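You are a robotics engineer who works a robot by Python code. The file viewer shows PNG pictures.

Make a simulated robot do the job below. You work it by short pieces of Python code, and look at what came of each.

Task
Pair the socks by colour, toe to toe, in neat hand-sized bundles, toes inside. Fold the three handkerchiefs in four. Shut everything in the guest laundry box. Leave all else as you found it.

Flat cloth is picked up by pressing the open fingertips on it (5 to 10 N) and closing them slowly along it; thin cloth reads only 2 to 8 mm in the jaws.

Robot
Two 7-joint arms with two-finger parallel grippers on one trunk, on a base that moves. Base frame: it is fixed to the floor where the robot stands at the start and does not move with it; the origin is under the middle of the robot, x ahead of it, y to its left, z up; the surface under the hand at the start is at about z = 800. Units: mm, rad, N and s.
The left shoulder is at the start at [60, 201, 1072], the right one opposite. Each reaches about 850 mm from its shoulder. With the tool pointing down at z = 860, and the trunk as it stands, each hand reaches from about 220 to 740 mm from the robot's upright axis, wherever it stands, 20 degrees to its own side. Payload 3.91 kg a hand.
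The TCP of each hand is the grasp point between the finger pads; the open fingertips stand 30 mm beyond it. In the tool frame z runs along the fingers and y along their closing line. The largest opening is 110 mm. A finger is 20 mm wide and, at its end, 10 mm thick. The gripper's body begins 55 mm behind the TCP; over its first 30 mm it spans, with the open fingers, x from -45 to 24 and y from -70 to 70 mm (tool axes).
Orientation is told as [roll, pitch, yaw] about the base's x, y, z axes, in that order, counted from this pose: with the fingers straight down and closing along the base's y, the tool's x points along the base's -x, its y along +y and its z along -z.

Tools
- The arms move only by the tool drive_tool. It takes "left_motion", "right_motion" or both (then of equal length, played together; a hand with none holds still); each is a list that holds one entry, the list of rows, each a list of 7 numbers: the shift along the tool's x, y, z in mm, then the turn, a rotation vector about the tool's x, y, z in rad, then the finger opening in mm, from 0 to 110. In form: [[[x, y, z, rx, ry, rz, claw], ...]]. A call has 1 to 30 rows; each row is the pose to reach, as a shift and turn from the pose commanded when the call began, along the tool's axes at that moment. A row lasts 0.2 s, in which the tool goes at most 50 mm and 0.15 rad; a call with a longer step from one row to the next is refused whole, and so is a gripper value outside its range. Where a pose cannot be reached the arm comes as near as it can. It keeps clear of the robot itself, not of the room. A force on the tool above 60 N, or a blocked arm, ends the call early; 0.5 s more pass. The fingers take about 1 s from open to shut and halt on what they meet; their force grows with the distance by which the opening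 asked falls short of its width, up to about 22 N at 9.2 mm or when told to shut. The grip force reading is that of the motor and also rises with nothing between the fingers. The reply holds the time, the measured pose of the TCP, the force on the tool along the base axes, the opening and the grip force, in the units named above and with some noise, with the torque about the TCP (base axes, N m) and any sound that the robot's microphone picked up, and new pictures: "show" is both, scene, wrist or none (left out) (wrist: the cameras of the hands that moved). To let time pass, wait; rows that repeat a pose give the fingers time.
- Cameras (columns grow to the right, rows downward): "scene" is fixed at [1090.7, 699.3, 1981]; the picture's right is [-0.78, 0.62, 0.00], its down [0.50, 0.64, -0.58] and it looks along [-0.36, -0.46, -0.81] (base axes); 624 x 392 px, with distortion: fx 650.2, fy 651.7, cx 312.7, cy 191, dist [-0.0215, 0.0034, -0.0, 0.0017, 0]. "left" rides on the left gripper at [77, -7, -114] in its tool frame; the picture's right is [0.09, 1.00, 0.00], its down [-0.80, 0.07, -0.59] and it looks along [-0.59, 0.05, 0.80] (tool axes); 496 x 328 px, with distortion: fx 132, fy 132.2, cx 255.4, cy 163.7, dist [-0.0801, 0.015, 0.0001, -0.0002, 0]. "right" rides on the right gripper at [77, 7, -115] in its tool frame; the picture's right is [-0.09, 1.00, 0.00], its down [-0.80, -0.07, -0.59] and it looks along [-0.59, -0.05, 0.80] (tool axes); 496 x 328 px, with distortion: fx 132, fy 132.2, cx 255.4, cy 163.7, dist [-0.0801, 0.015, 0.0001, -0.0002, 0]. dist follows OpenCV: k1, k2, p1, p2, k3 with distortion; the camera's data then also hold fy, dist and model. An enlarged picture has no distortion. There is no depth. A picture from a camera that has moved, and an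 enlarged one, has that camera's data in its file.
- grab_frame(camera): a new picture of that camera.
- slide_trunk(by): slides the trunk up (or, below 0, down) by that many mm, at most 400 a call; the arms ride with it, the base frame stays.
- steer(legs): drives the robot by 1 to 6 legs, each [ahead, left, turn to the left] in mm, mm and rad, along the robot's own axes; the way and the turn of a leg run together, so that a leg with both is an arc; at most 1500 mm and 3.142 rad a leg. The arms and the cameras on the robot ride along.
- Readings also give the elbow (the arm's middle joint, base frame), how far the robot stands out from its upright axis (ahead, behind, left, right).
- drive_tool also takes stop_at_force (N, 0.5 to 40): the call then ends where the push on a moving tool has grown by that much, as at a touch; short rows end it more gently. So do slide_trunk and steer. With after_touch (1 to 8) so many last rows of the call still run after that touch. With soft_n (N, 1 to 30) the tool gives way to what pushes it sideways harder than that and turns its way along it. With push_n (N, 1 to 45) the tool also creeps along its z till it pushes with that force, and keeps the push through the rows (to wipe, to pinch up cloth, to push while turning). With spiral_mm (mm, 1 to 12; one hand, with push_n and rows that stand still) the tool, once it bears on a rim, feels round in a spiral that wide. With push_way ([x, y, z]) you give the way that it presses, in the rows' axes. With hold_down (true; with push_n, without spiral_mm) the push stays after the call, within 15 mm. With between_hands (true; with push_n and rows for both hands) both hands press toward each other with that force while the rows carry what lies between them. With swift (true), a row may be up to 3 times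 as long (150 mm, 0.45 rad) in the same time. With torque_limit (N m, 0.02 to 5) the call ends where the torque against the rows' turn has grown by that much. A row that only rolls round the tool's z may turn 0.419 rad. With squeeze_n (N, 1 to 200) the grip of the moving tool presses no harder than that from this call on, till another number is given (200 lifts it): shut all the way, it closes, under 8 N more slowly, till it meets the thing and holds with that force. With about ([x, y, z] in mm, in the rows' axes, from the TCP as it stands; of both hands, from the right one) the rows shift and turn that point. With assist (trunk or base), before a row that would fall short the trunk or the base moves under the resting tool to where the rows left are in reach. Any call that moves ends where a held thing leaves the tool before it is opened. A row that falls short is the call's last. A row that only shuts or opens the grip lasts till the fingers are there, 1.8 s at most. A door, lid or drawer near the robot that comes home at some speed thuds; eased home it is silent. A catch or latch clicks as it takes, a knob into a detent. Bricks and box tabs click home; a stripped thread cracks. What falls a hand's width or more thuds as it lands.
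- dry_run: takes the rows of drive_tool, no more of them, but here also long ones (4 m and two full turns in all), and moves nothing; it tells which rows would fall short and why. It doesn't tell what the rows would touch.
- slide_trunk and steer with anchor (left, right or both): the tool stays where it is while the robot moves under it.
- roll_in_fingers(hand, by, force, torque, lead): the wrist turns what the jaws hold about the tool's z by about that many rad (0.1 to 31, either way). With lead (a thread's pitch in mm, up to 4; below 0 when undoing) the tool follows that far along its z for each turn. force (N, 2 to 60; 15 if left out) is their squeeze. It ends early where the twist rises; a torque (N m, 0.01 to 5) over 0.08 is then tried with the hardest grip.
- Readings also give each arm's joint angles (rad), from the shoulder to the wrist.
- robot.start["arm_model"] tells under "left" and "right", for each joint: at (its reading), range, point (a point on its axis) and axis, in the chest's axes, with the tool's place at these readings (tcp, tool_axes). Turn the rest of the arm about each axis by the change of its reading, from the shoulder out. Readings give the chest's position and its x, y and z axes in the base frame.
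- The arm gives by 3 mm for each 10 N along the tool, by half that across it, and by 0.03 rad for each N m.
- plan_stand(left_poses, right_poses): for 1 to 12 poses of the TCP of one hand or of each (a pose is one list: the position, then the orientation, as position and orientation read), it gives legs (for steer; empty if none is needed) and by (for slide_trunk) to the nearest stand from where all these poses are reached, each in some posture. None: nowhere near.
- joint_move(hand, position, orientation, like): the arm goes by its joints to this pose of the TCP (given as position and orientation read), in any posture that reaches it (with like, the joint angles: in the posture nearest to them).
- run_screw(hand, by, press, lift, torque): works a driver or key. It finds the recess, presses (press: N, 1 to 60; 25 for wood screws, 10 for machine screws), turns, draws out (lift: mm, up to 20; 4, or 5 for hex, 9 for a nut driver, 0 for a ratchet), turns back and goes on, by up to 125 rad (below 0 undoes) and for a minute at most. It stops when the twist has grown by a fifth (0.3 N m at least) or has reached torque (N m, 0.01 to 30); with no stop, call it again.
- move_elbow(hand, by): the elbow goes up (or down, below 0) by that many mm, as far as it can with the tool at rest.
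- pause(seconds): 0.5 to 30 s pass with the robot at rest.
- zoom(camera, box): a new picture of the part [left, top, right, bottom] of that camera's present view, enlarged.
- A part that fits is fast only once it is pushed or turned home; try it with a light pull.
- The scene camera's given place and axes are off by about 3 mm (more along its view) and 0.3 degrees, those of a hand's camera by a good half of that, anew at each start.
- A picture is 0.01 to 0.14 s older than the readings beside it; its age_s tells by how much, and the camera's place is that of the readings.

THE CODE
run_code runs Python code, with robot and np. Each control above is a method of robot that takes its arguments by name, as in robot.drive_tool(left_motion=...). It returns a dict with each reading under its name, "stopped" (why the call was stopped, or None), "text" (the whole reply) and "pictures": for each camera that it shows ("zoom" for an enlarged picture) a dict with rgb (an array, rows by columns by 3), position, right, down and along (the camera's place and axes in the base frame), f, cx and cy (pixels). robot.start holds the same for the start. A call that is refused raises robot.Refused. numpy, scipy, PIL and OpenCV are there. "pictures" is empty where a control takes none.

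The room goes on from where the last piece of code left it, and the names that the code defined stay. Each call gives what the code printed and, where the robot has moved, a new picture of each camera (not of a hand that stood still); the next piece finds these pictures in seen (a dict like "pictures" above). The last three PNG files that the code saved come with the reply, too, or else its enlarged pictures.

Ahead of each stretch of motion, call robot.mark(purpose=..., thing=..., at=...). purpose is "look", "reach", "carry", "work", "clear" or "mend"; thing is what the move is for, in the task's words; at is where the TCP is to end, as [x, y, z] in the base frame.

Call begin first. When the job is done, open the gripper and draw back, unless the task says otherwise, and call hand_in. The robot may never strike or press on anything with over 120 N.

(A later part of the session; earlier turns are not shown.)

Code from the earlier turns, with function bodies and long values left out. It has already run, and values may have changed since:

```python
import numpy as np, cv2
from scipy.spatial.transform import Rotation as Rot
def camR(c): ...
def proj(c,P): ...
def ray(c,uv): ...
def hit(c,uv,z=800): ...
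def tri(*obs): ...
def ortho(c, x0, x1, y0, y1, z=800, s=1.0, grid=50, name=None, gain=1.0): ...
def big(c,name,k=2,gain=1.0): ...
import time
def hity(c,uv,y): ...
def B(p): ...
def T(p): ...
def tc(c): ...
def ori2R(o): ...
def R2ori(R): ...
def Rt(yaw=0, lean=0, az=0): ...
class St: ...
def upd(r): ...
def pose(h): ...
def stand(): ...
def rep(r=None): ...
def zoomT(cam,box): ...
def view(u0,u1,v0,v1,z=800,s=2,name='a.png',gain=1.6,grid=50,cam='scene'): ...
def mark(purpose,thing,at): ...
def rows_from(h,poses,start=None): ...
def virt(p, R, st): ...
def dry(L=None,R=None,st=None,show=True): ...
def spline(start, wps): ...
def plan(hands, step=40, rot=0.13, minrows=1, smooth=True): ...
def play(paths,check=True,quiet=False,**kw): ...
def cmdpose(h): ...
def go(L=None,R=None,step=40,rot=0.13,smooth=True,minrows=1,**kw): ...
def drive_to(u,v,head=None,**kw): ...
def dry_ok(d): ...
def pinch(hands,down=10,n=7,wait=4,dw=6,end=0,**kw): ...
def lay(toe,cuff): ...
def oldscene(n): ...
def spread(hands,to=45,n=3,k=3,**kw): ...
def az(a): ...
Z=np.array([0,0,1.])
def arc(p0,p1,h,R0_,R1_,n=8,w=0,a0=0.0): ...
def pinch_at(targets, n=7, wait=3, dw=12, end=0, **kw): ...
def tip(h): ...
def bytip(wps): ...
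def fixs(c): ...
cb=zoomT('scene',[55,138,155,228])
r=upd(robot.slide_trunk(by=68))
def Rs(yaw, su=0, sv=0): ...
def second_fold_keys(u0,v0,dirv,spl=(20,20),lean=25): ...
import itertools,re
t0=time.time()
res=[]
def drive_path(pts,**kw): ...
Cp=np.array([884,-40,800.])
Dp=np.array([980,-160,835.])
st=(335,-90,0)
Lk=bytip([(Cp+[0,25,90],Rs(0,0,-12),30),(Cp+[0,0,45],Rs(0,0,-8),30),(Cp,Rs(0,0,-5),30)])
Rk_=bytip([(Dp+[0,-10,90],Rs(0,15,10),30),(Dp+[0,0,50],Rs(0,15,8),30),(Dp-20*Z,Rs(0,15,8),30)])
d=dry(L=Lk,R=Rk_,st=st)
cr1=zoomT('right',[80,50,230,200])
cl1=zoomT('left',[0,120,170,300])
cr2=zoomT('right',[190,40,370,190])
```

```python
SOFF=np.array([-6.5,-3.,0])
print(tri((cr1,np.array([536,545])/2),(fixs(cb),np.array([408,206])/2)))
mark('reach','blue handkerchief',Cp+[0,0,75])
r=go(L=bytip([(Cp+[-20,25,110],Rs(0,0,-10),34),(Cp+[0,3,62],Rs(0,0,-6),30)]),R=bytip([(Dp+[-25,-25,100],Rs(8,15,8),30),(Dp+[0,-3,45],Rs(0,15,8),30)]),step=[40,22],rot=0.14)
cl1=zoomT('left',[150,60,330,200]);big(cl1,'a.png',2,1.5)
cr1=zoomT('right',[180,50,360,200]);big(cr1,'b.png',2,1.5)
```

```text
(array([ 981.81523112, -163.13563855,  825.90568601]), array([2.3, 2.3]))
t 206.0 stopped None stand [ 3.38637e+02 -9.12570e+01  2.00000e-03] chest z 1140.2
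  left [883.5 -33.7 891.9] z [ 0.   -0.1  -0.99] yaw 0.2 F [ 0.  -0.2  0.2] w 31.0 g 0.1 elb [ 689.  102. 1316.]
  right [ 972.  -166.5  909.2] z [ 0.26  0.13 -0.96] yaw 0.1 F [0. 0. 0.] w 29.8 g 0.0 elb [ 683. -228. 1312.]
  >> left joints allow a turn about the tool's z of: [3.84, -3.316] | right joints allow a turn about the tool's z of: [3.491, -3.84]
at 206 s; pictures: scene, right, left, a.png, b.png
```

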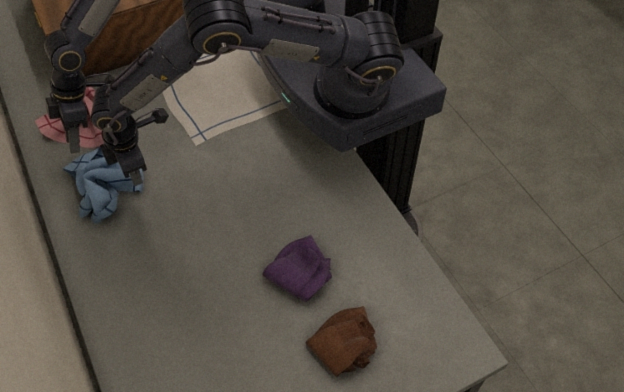

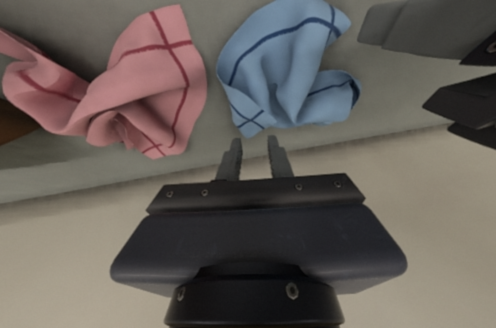

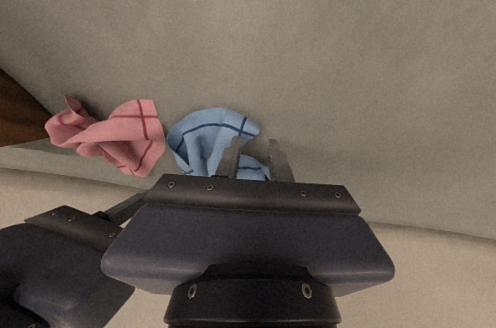

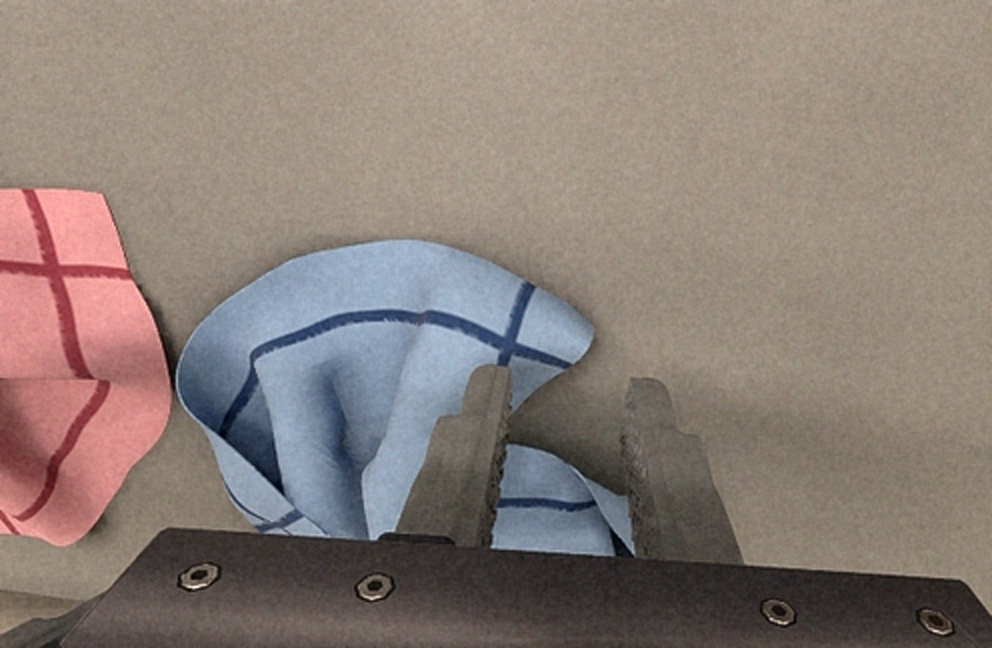

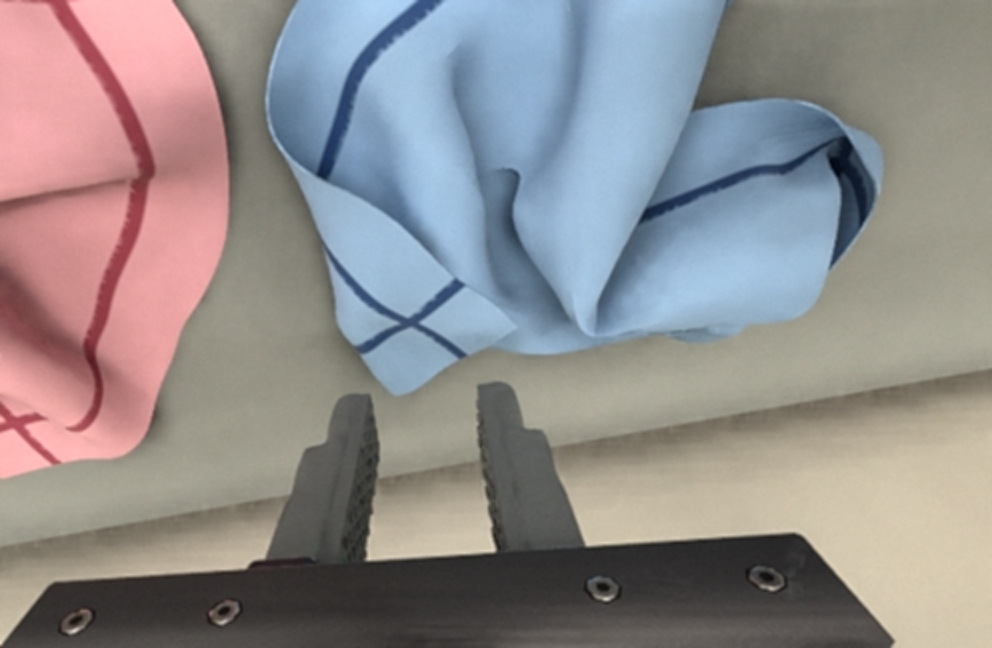

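```python
cbf=fixs(cb)
def T2(*o): 
    P,e=tri(*[(c,np.array(uv)/2) for c,uv in o]);return P.round(1),e
print('D tip',T2((cr1,(517,327)),(cbf,(433,274))))
print('D cross',T2((cr1,(410,322)),(cbf,(408,206))))
print('D e1',T2((cr1,(459,283)),(cbf,(480,208))))
print('D e2',T2((cr1,(464,356)),(cbf,(358,279))))
print('D fold far',T2((cr1,(398,394)),(cbf,(252,266))))
print('peak',T2((cr1,(592,333)),(cbf,(437,338))))
print('C cross',T2((cl1,(509,347)),(cbf,(876,357))))
print('C e1',T2((cl1,(530,284)),(cbf,(956,390))))
print('C e2',T2((cl1,(569,364)),(cbf,(875,459))))
print('C tip',T2((cl1,(595,331)),(cbf,(939,478))))
cr3=zoomT('right',[280,0,400,70]);big(cr3,'a.png',2,1.5)
```

```text
D tip (array([ 980. , -123.6,  840. ]), array([0.2, 0.2]))
D cross (array([ 980. , -160.8,  826.2]), array([0., 0.]))
D e1 (array([ 963. , -143.3,  835. ]), array([0.3, 0.3]))
D e2 (array([ 998. , -141.3,  828.1]), array([0.1, 0.1]))
D fold far (array([1022.3, -169.7,  815.3]), array([0.3, 0.3]))
peak (array([984.2, -97.4, 845.9]), array([0.2, 0.2]))
C cross (array([887.1, -62. , 820.7]), array([0.8, 0.8]))
C e1 (array([871. , -58.8, 799.9]), array([0.7, 0.7]))
C e2 (array([897. , -41.5, 807. ]), array([0.6, 0.6]))
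C tip (array([884.6, -33. , 801.1]), array([1.2, 1.2]))
at 206 s; pictures: a.png
```

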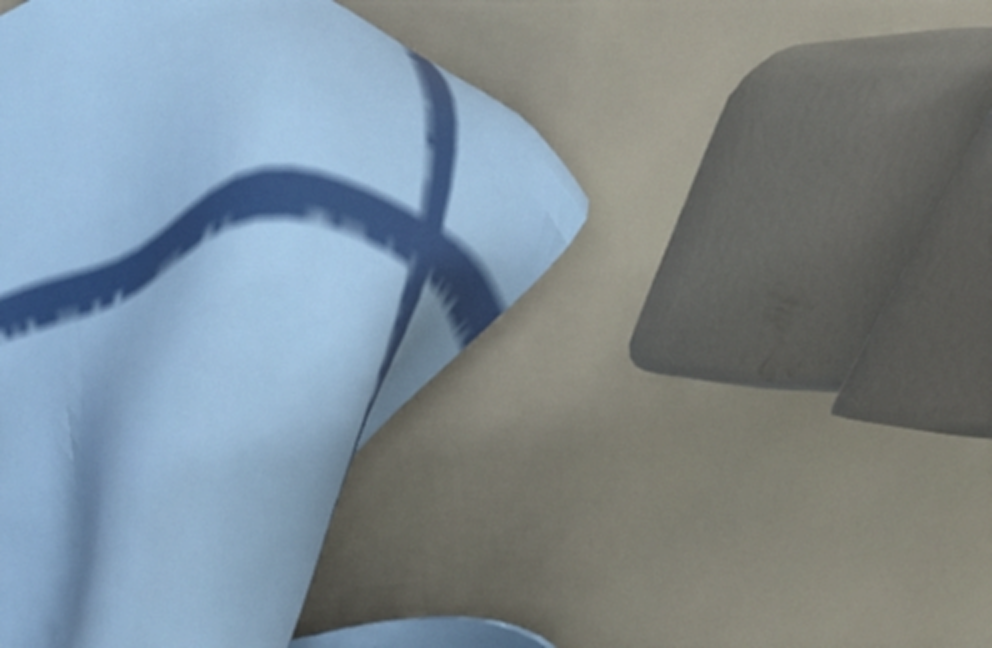

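```python
Cp=np.array([884,-43,800.]);RC=Rs(0,18,0)
Dp=np.array([980,-139,827.]);RD=Rs(90,0,20)
mark('reach','blue handkerchief, corners',Dp-30*RD[:,2])
r=go(L=bytip([(Cp+[0,5,50],Rs(0,15,-2),30),(Cp+[0,0,27],RC,30)]),R=bytip([(Dp+[0,-22,52],Rs(75,3,18),46),(Dp+[0,-8,22],RD,48)]),step=[30,16],rot=0.14)
cr1=zoomT('right',[170,50,350,200]);big(cr1,'b.png',2,1.5)
ortho(cr1,920,1040,-200,-80,z=832,s=6,name='a.png',gain=1.5,grid=10);
```

```text
t 209.0 stopped None stand [ 3.38637e+02 -9.12570e+01  2.00000e-03] chest z 1140.2
  left [875.6 -42.9 856.2] z [ 0.31  0.   -0.95] yaw 0.0 F [-0.1 -0.1  0.1] w 31.0 g 0.1 elb [ 665.    9. 1324.]
  right [ 980.4 -158.   877.2] z [ 0.    0.35 -0.94] yaw 89.8 F [-0.3  0.   0.1] w 47.8 g 0.0 elb [ 724. -320. 1231.]
  >> left joints allow a turn about the tool's z of: [4.363, -3.491] | right joints allow a turn about the tool's z of: [4.887, -1.745]
at 209 s; pictures: scene, right, left, b.png, a.png
```

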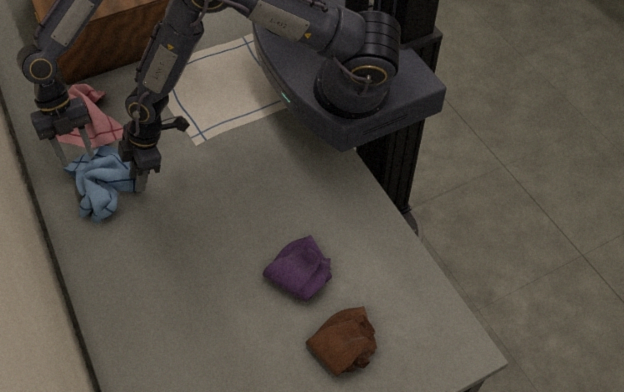

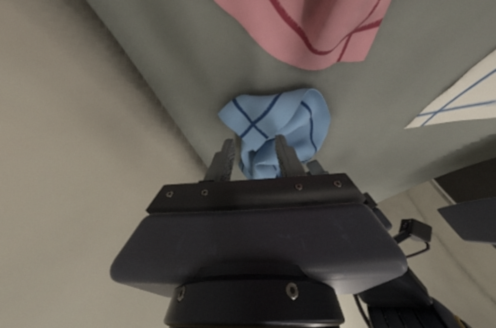

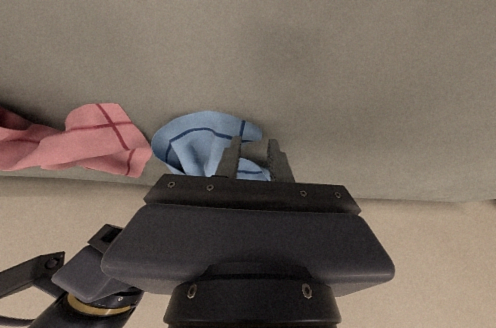

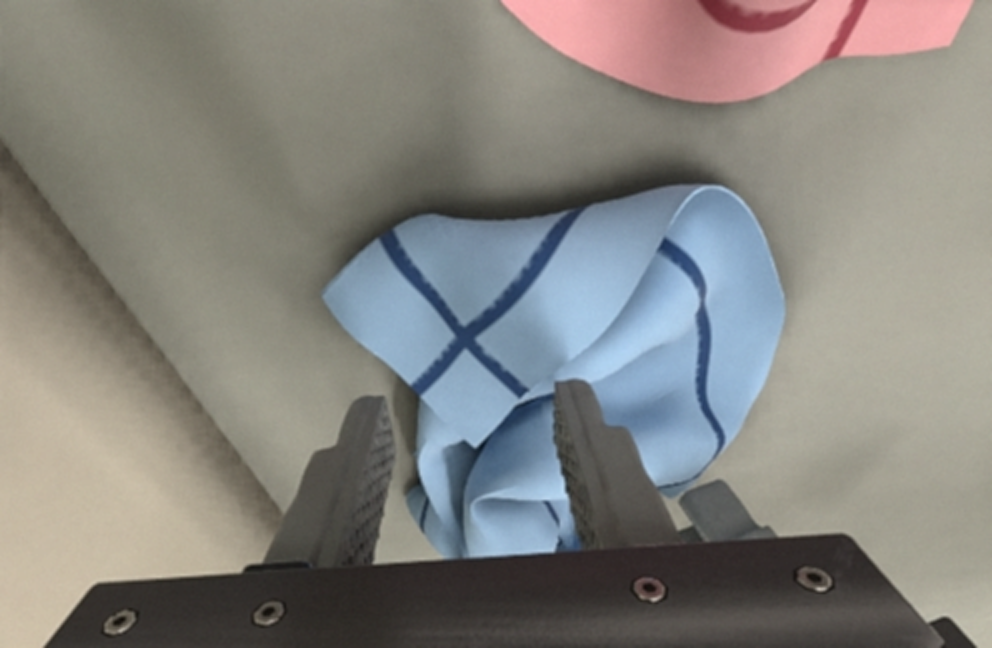

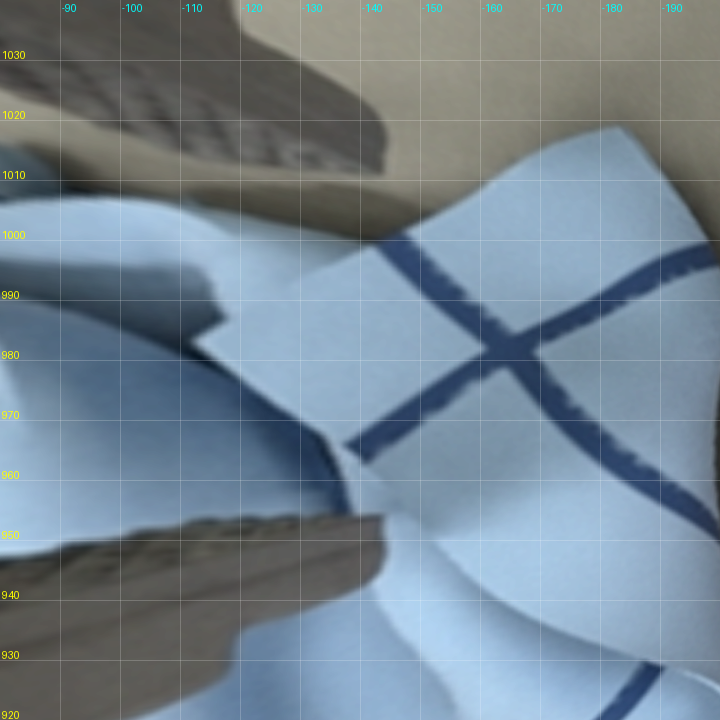

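```python
def tipose(t,R): return (np.asarray(t,float)-30*R[:,2],R)
Dp=np.array([981,-134,829.])
r=go(L=bytip([(Cp+[0,0,8],RC,28)]),R=bytip([(Dp+[0,-2,6],RD,44)]),step=10,quiet=True)
r=pinch_at({'left':tipose(Cp+4*Z,RC)},dw=10,n=6)
cl1=zoomT('left',[170,60,330,200]);big(cl1,'a.png',2,1.5)
cr1=zoomT('right',[190,70,330,190]);big(cr1,'b.png',2,1.5)
```

```text
t 212.4 stopped None stand [ 3.38637e+02 -9.12570e+01  2.00000e-03] chest z 1140.2
  left [877.  -43.4 832.5] z [ 0.32 -0.   -0.95] yaw -0.0 F [-0.2  0.4  6.4] w 1.8 g 22.4 elb [ 673.   -2. 1306.]
  right [ 981.3 -146.   863.1] z [-0.    0.34 -0.94] yaw 89.8 F [-0.2  0.3  0.1] w 43.8 g 0.1 elb [ 728. -309. 1218.]
  >> left joints allow a turn about the tool's z of: [4.363, -3.491]
at 212 s; pictures: scene, right, left, a.png, b.png
```

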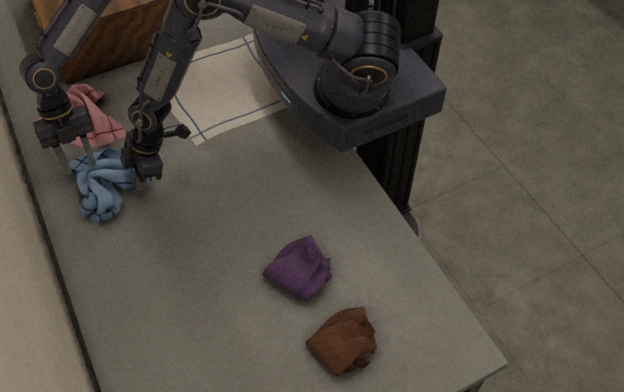

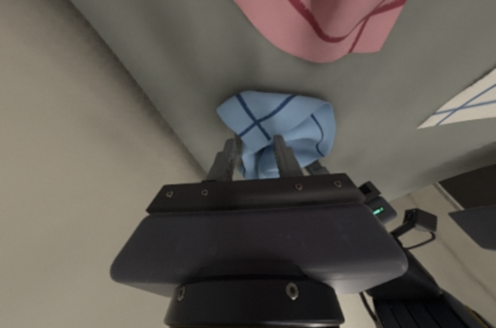

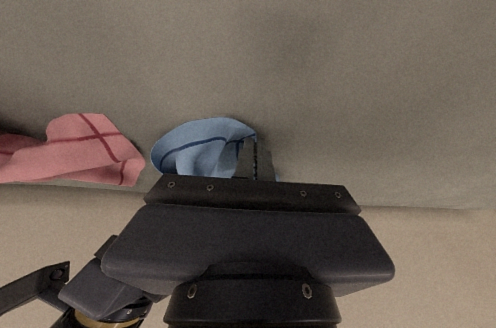

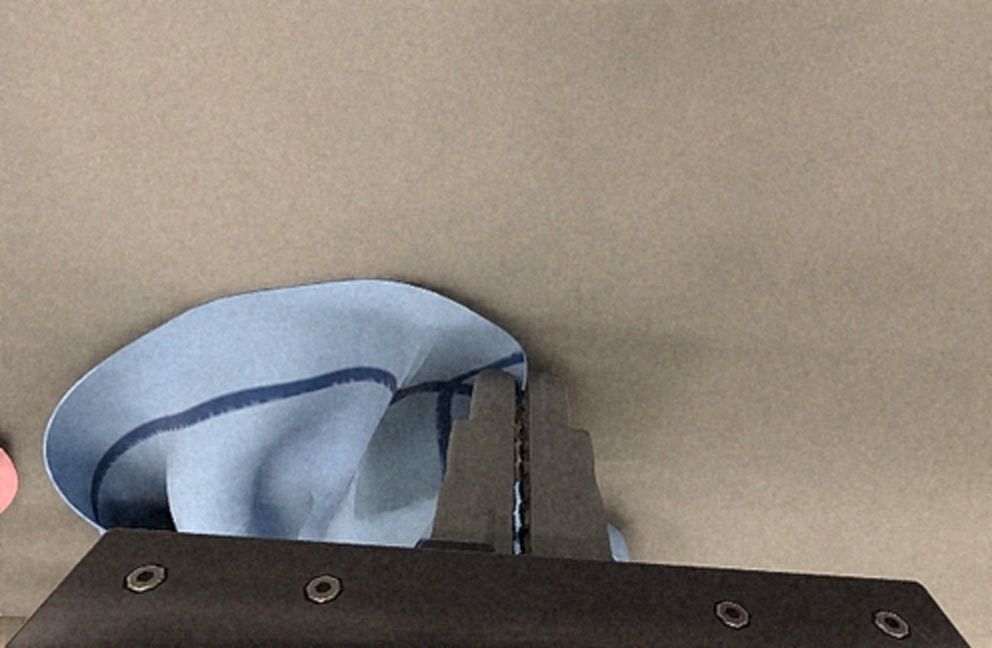

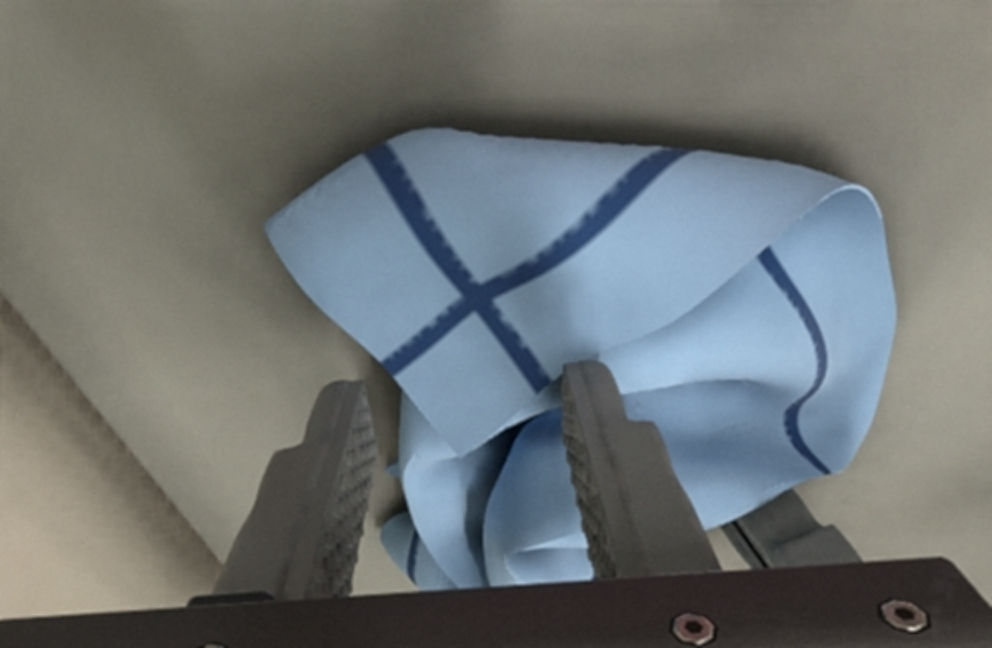

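```python
cb2=fixs(zoomT('scene',[50,130,160,230]));big(cb2,'a.png',2,1.7)
for n,uv,z in [('tip',(459,455),838),('cross',(478,297),826),('e1',(543,388),833),('e2',(388,370),827)]:
    print(n,hit(cr1,np.array(uv)/2,z).round(1))
```

```text
tip [ 985.3 -123.1  838. ]
cross [ 977.  -161.8  826. ]
e1 [ 963.6 -139.5  833. ]
e2 [ 999.9 -143.8  827. ]
at 212 s; pictures: a.png
```

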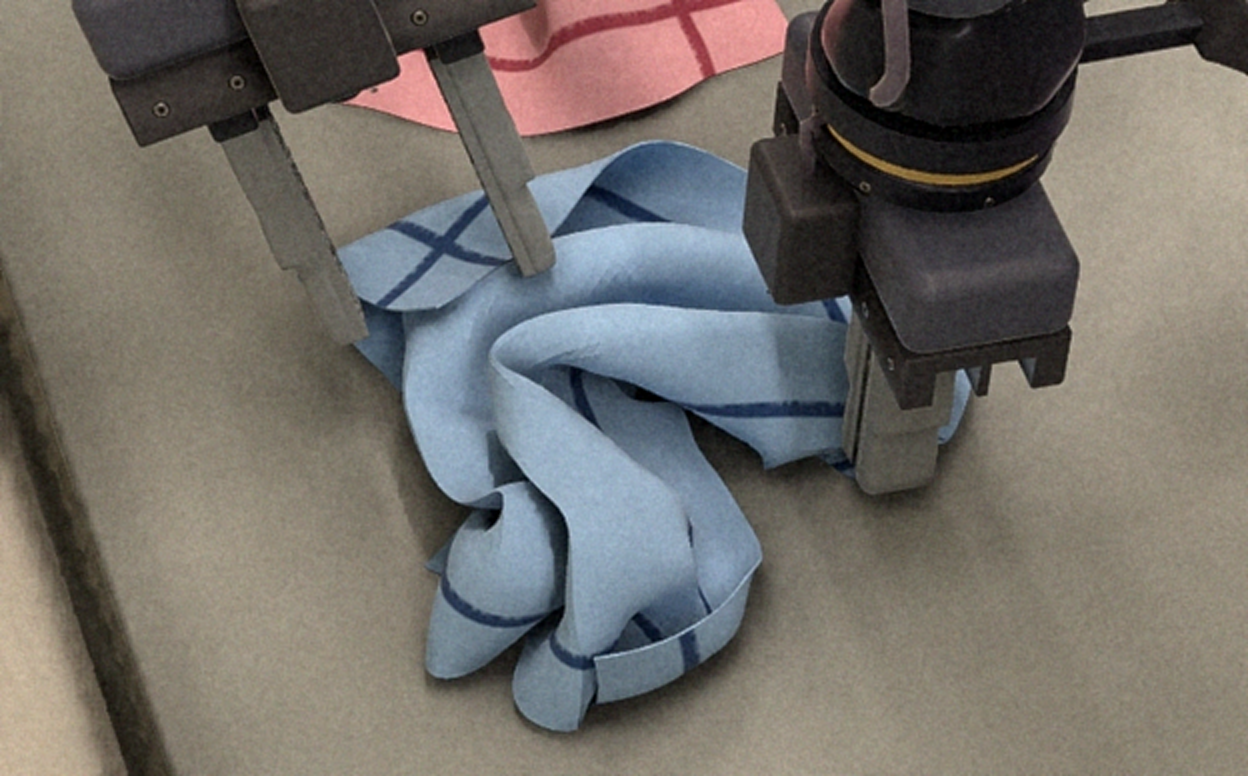

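```python
print('tip',T2((cr1,(459,455)),(cb2,(440,306))))
print('cross',T2((cr1,(478,297)),(cb2,(445,246))))
print('e2',T2((cr1,(388,370)),(cb2,(382,305))))
print('e1',T2((cr1,(543,388)),(cb2,(508,262))))
print(tip('right'))
p,R,w=pose('right')
for s in (1,-1):
    q=p+R@np.array([0,s*(22),30]);print(q.round(1),(proj(cb2,q)*2).round(),(proj(cr1,q+R[:,0]*7)*2).round())
```

```text
tip (array([ 983.9, -125.9,  840.2]), array([1.2, 1.2]))
cross (array([ 976.5, -160.8,  824.7]), array([0.5, 0.5]))
e2 (array([ 998.9, -144.9,  828.1]), array([0.8, 0.8]))
e1 (array([ 962.4, -139.2,  832.7]), array([1.2, 1.2]))
[ 981.25673905 -135.77067266  834.90867263]
[ 959.3 -135.7  835. ] [516. 263.] [562. 377.]
[1003.3 -135.9  834.8] [365. 319.] [374. 392.]
at 212 s; pictures: none, as the robot has not moved
```

```python
Dp=np.array([981,-137,829.])
p,R=tipose(Dp,RD)
r=play({'right':[(p+2*Z,R,44),(p,R,44),(p,R,30),(p,R,15),(p,R,0)]})
cr1=zoomT('right',[190,70,330,190]);big(cr1,'b.png',2,1.5)
cb2=fixs(zoomT('scene',[50,130,160,230]));big(cb2,'a.png',2,1.7)
```

```text
t 214.8 stopped None stand [ 3.38637e+02 -9.12570e+01  2.00000e-03] chest z 1140.2
  left [876.9 -43.6 832.5] z [ 0.32 -0.   -0.95] yaw -0.1 F [-0.1  0.4  6.4] w 1.8 g 22.1 elb [ 673.   -2. 1306.]
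  right [ 981.  -147.   857.4] z [-0.    0.34 -0.94] yaw 90.3 F [-0.1  0.4  0.2] w 1.8 g 22.2 elb [ 729. -309. 1215.]
  >> right joints allow a turn about the tool's z of: [4.887, -1.745]
at 215 s; pictures: scene, right, b.png, a.png
```

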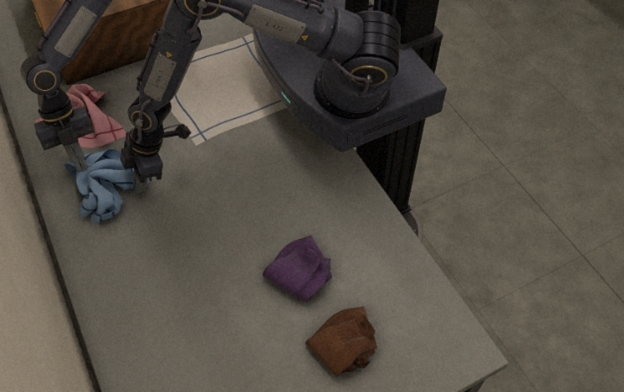

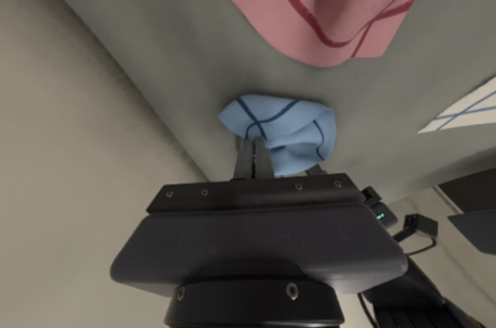

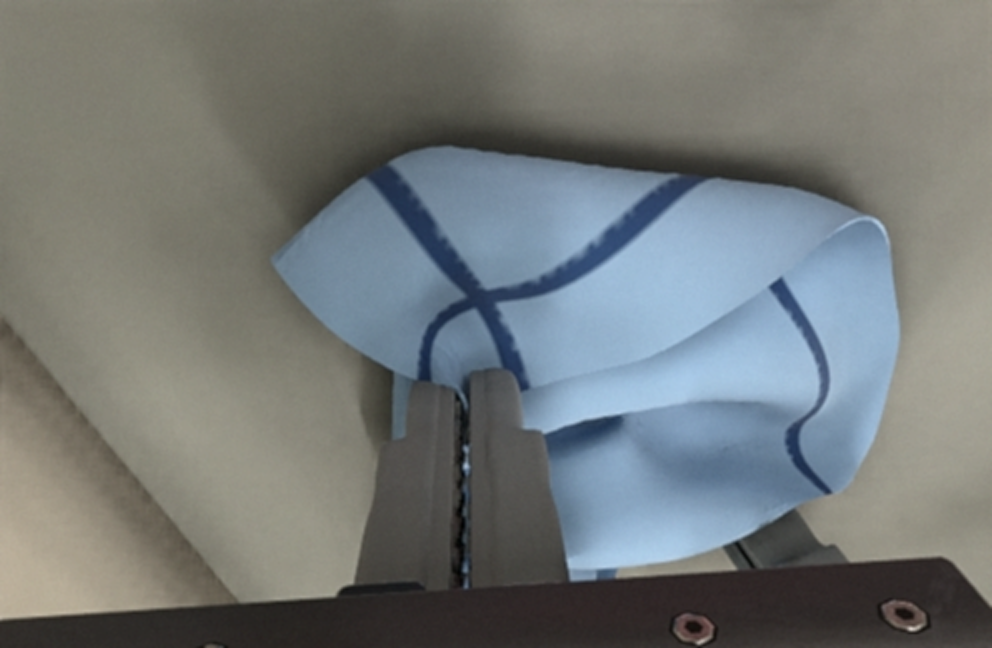

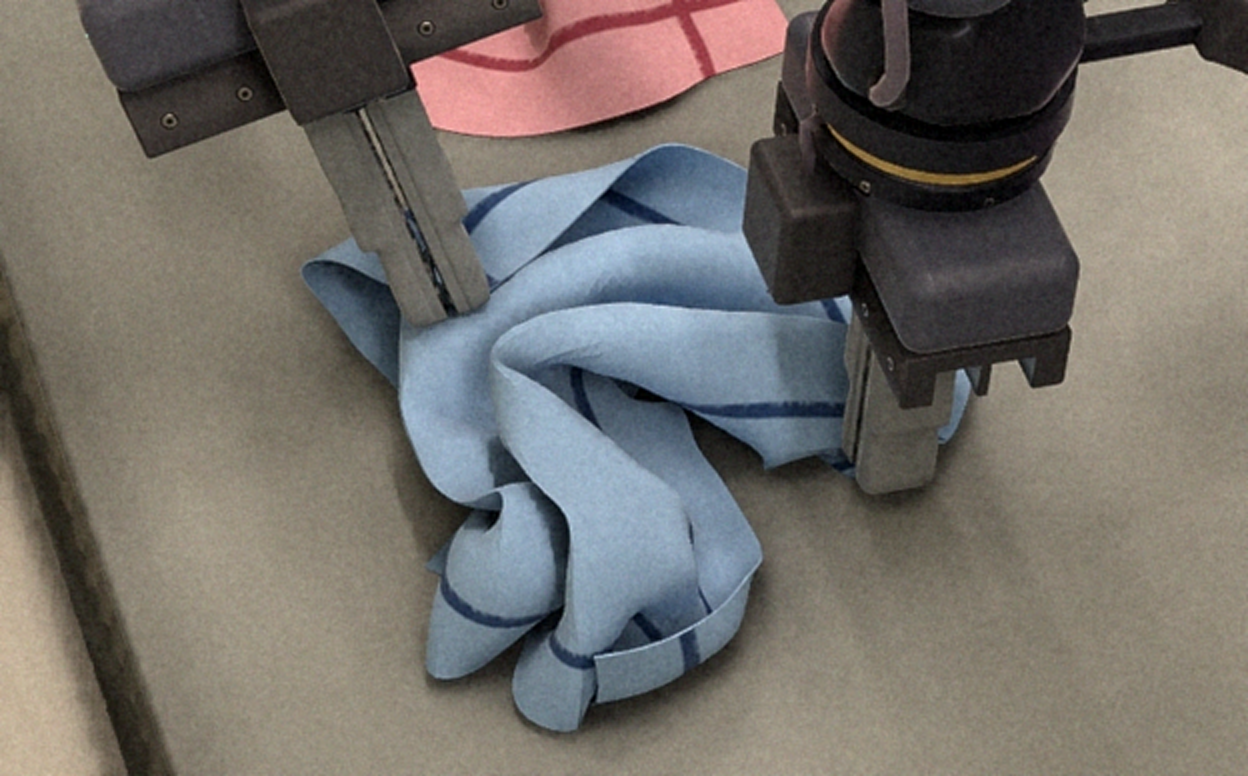

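```python
tl=tip('left');tr=tip('right')
mark('work','blue handkerchief',[930,-70,1000])
r=go(L=bytip([(tl+[0,5,55],Rs(10,15,0),0),(np.array([915,40,965.]),Rs(55,8,0),0)]),R=bytip([(tr+[-3,-8,45],Rs(88,2,16),0),(np.array([945,-165,965.]),Rs(70,6,8),0)]),step=22,rot=0.12)
cb2=fixs(zoomT('scene',[0,60,200,260]));big(cb2,'a.png',2,1.7)
cr1=zoomT('right',[170,20,370,200]);big(cr1,'b.png',2,1.5)
cl1=zoomT('left',[130,0,330,200]);big(cl1,'c.png',2,1.5)
```

```text
t 217.4 stopped None stand [ 3.38637e+02 -9.12570e+01  2.00000e-03] chest z 1140.0
  left [910.8  41.2 993.2] z [ 0.14 -0.   -0.99] yaw 54.8 F [-0.2 -0.4 -0.3] w 1.8 g 22.3 elb [ 633.   82. 1384.]
  right [ 942.4 -168.7  994.3] z [ 0.1   0.14 -0.99] yaw 69.3 F [ 0.3 -0.1  0. ] w 1.6 g 22.4 elb [ 663. -287. 1352.]
  >> left joints allow a turn about the tool's z of: [4.712, -2.443] | right joints allow a turn about the tool's z of: [4.538, -2.443]
at 218 s; pictures: scene, right, left, a.png, b.png, c.png
```

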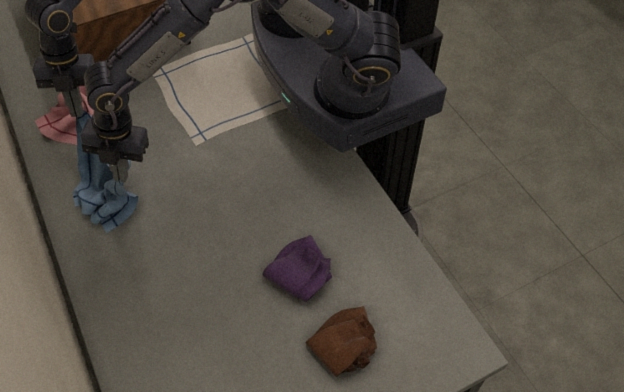

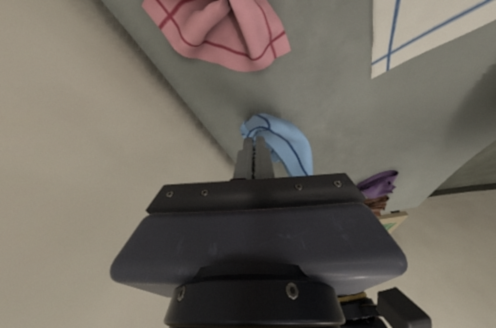

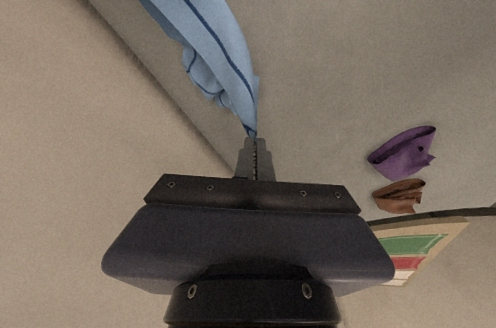

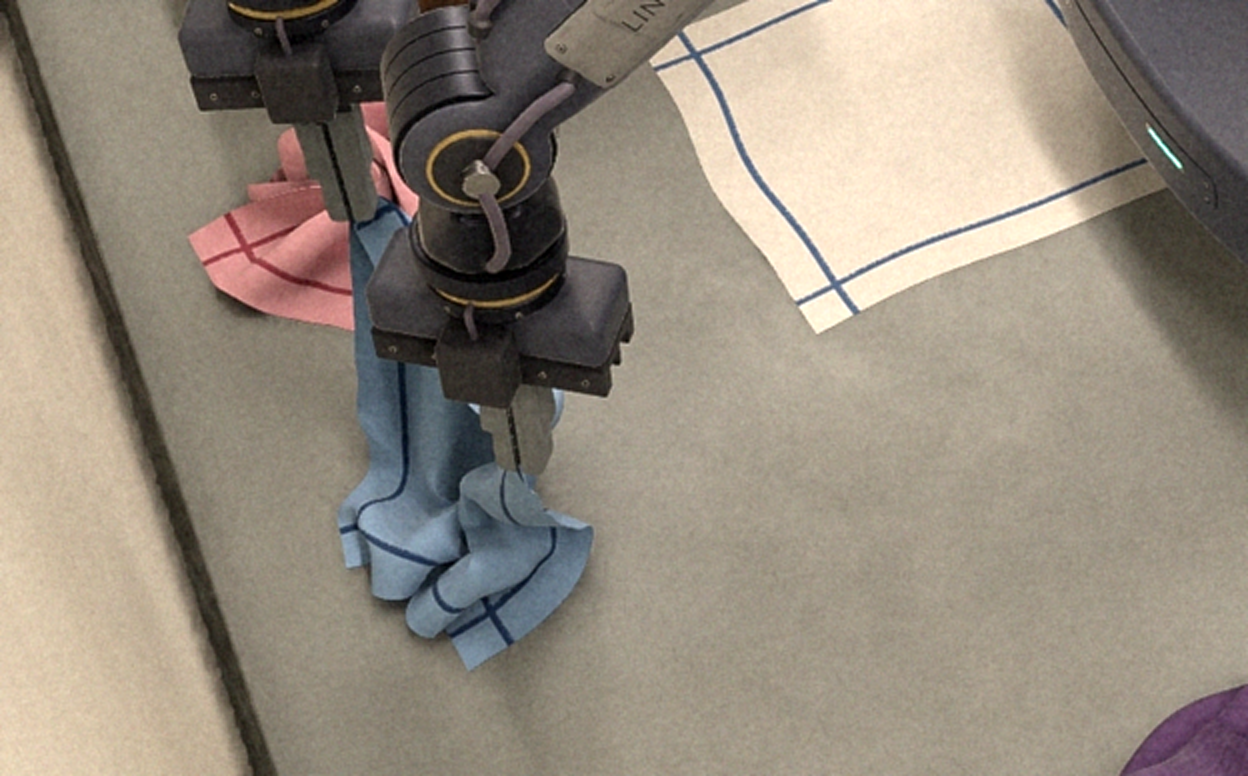

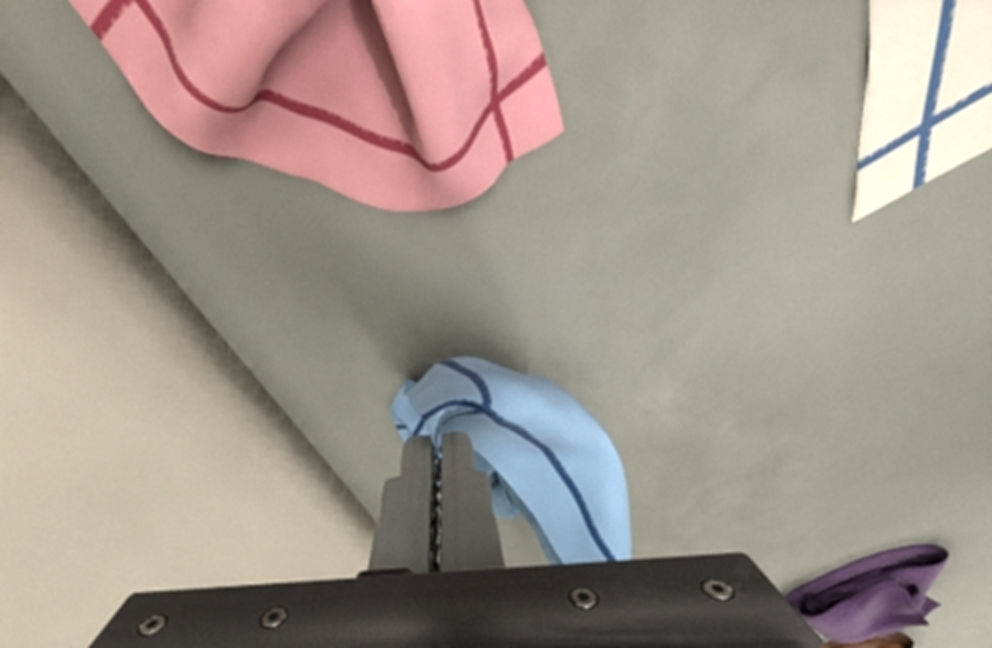

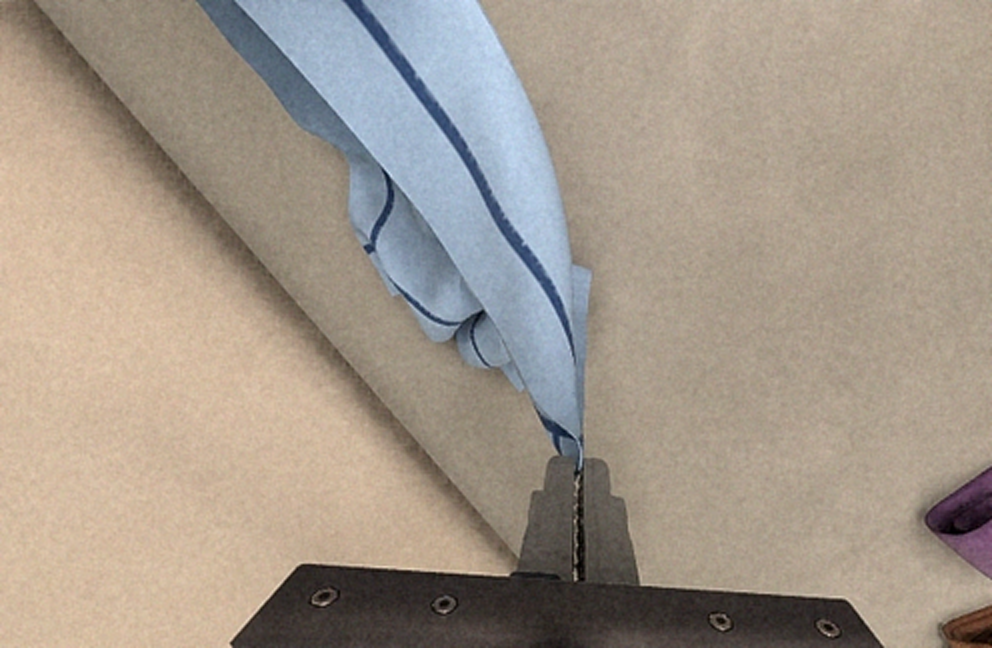

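```python
mark('work','blue handkerchief',[945,-50,1160])
r=go(L=bytip([(np.array([945,75,1125.]),Rs(90,12,0),0)]),R=bytip([(np.array([945,-175,1125.]),Rs(85,12,0),0)]),step=22,rot=0.12)
cb2=fixs(zoomT('scene',[0,40,220,280]));big(cb2,'a.png',2,1.7)
cr1=zoomT('right',[170,20,370,200]);big(cr1,'b.png',2,1.5)
cl1=zoomT('left',[150,0,350,200]);big(cl1,'c.png',2,1.5)
```

```text
t 219.8 stopped None stand [ 3.38637e+02 -9.12570e+01  2.00000e-03] chest z 1140.0
  left [ 938.7   75.  1154.9] z [ 0.2   0.   -0.98] yaw 90.1 F [-0.2 -1.2 -0.6] w 1.8 g 21.5 elb [ 589.   90. 1420.]
  right [ 937.2 -175.7 1154.9] z [ 0.21 -0.   -0.98] yaw 84.7 F [0.5 0.9 0.1] w 1.6 g 21.8 elb [ 604. -288. 1409.]
  >> left joints allow a turn about the tool's z of: [5.061, -1.745] | right joints allow a turn about the tool's z of: [4.712, -2.094]
at 221 s; pictures: scene, right, left, a.png, b.png, c.png
```

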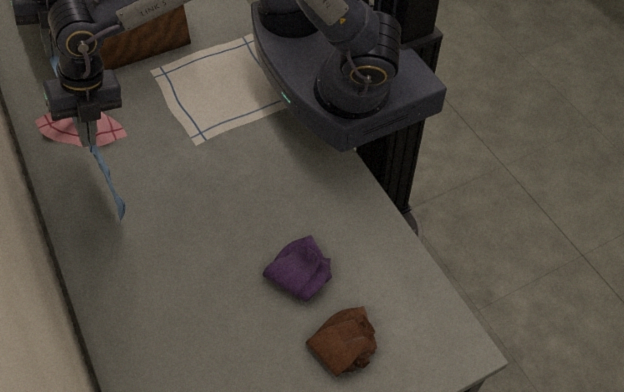

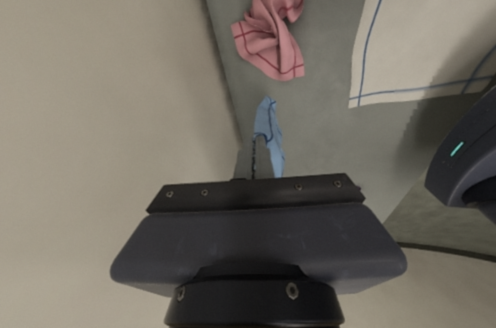

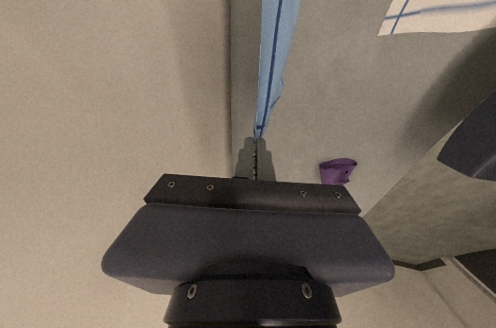

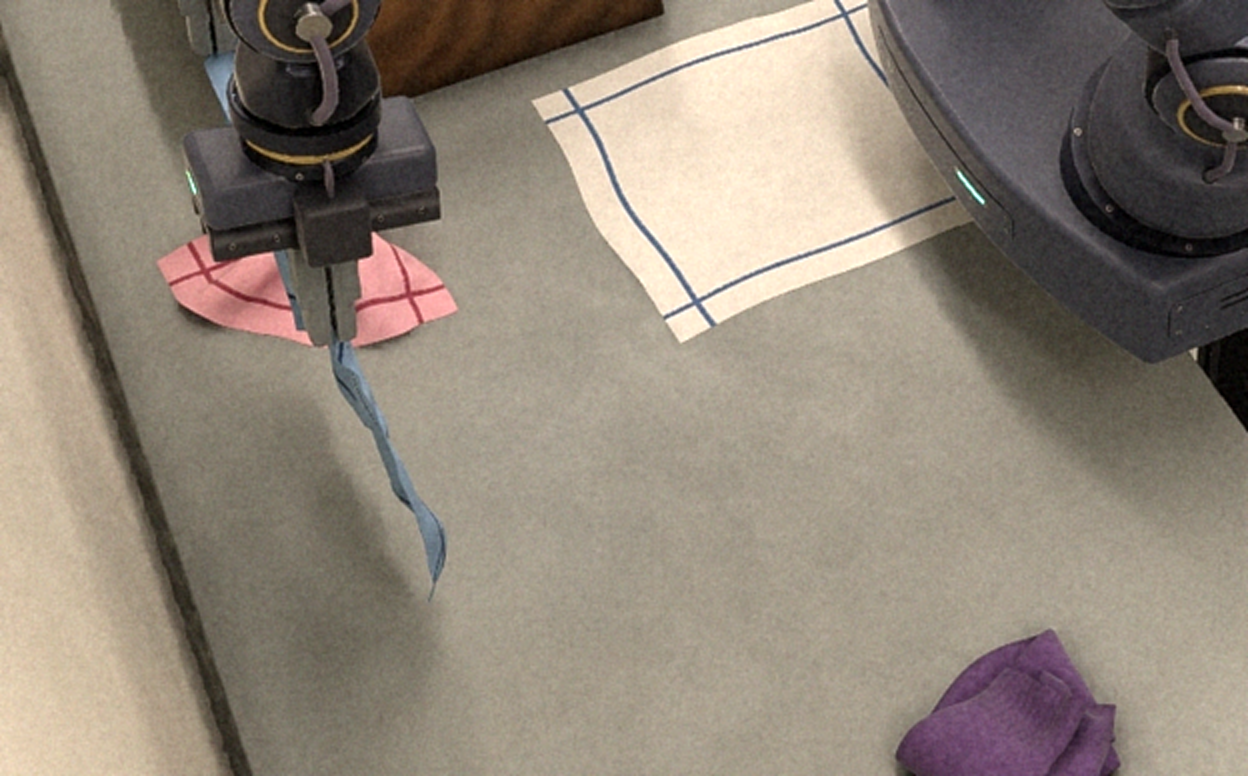

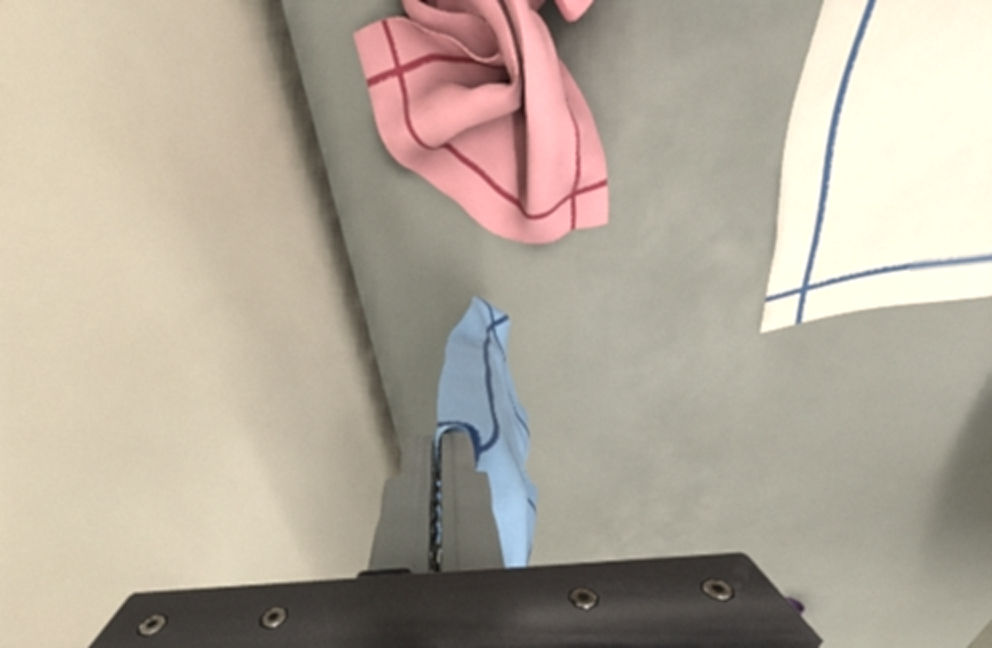

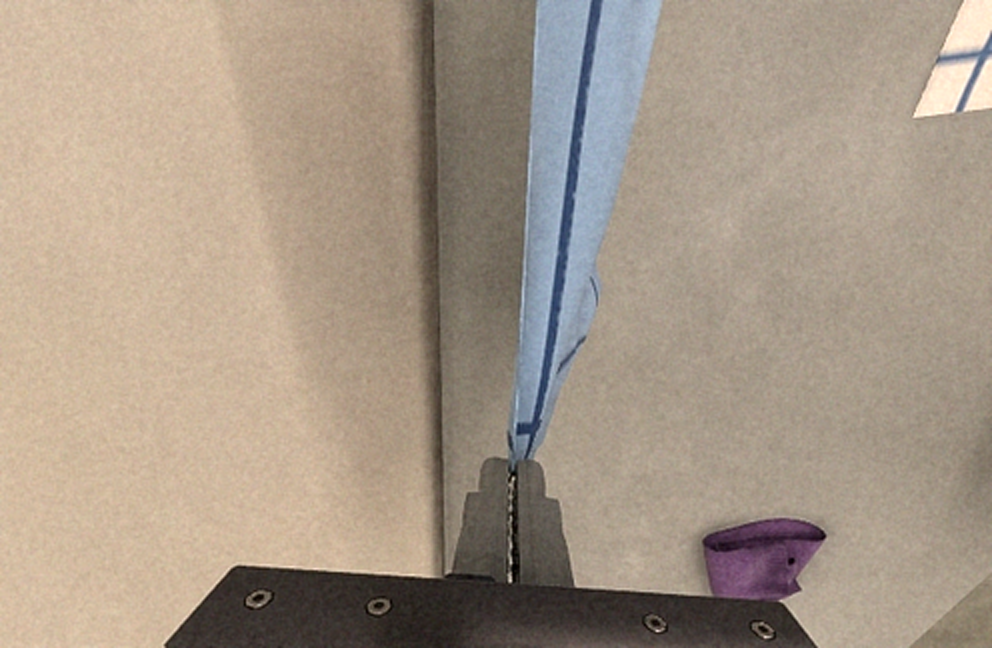

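```python
mark('carry','blue handkerchief',[700,100,965])
drive_to(335,100,0)
vl,vr=226,-26
def both(wl,wr,**kw): return go(L=bytip(wl),R=bytip(wr),**kw)
r=both([(np.array([955,vl,1125.]),Rs(90,12),0)],[(np.array([955,vr,1125.]),Rs(0,12),0)],rot=0.145,quiet=True)
pts=[(950,1120,10),(915,1082,8),(800,985,0),(700,935,0)]
r=both([(np.array([u,vl+1,z]),Rs(90,s),0) for u,z,s in pts],[(np.array([u,vr-1,z]),Rs(y,s),0) for (u,z,s),y in zip(pts,(-45,-75,-90,-90))],step=18,rot=0.13)
cz,raw=view(640,1000,-110,300,z=801,s=2.5,gain=1.7)
cr1=zoomT('right',[130,0,370,200]);big(cr1,'b.png',2,1.5)
cl1=zoomT('left',[130,0,370,200]);big(cl1,'c.png',2,1.5)
```

```text
t 223.3 stopped None stand [ 3.36650e+02  1.00283e+02 -1.00000e-03] chest z 1140.0
  left [ 936.1  265.3 1154.6] z [ 0.2   0.   -0.98] yaw 90.0 F [-0.2 -1.  -0.2] w 1.8 g 22.3 elb [ 586.  280. 1420.]
  right [ 934.5   15.5 1154.7] z [ 0.21 -0.   -0.98] yaw 84.7 F [0.2 1.2 0.2] w 1.6 g 22.6 elb [ 602.  -98. 1409.]
t 232.6 stopped None stand [ 3.36650e+02  1.00283e+02 -3.00000e-03] chest z 1140.4
  left [699.9 226.5 965.8] z [-0.  0. -1.] yaw 89.9 F [-0.  -0.3 -0.1] w 1.8 g 21.9 elb [ 545.  260. 1442.]
  right [700.2 -26.7 964.4] z [ 0. -0. -1.] yaw -90.1 F [0.1 0.2 0.1] w 1.6 g 21.4 elb [ 538.  -29. 1439.]
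  >> left joints allow a turn about the tool's z of: [5.76, -2.094] | right joints allow a turn about the tool's z of: [2.094, -5.76]
at 233 s; pictures: scene, right, left, a.png, b.png, c.png
```

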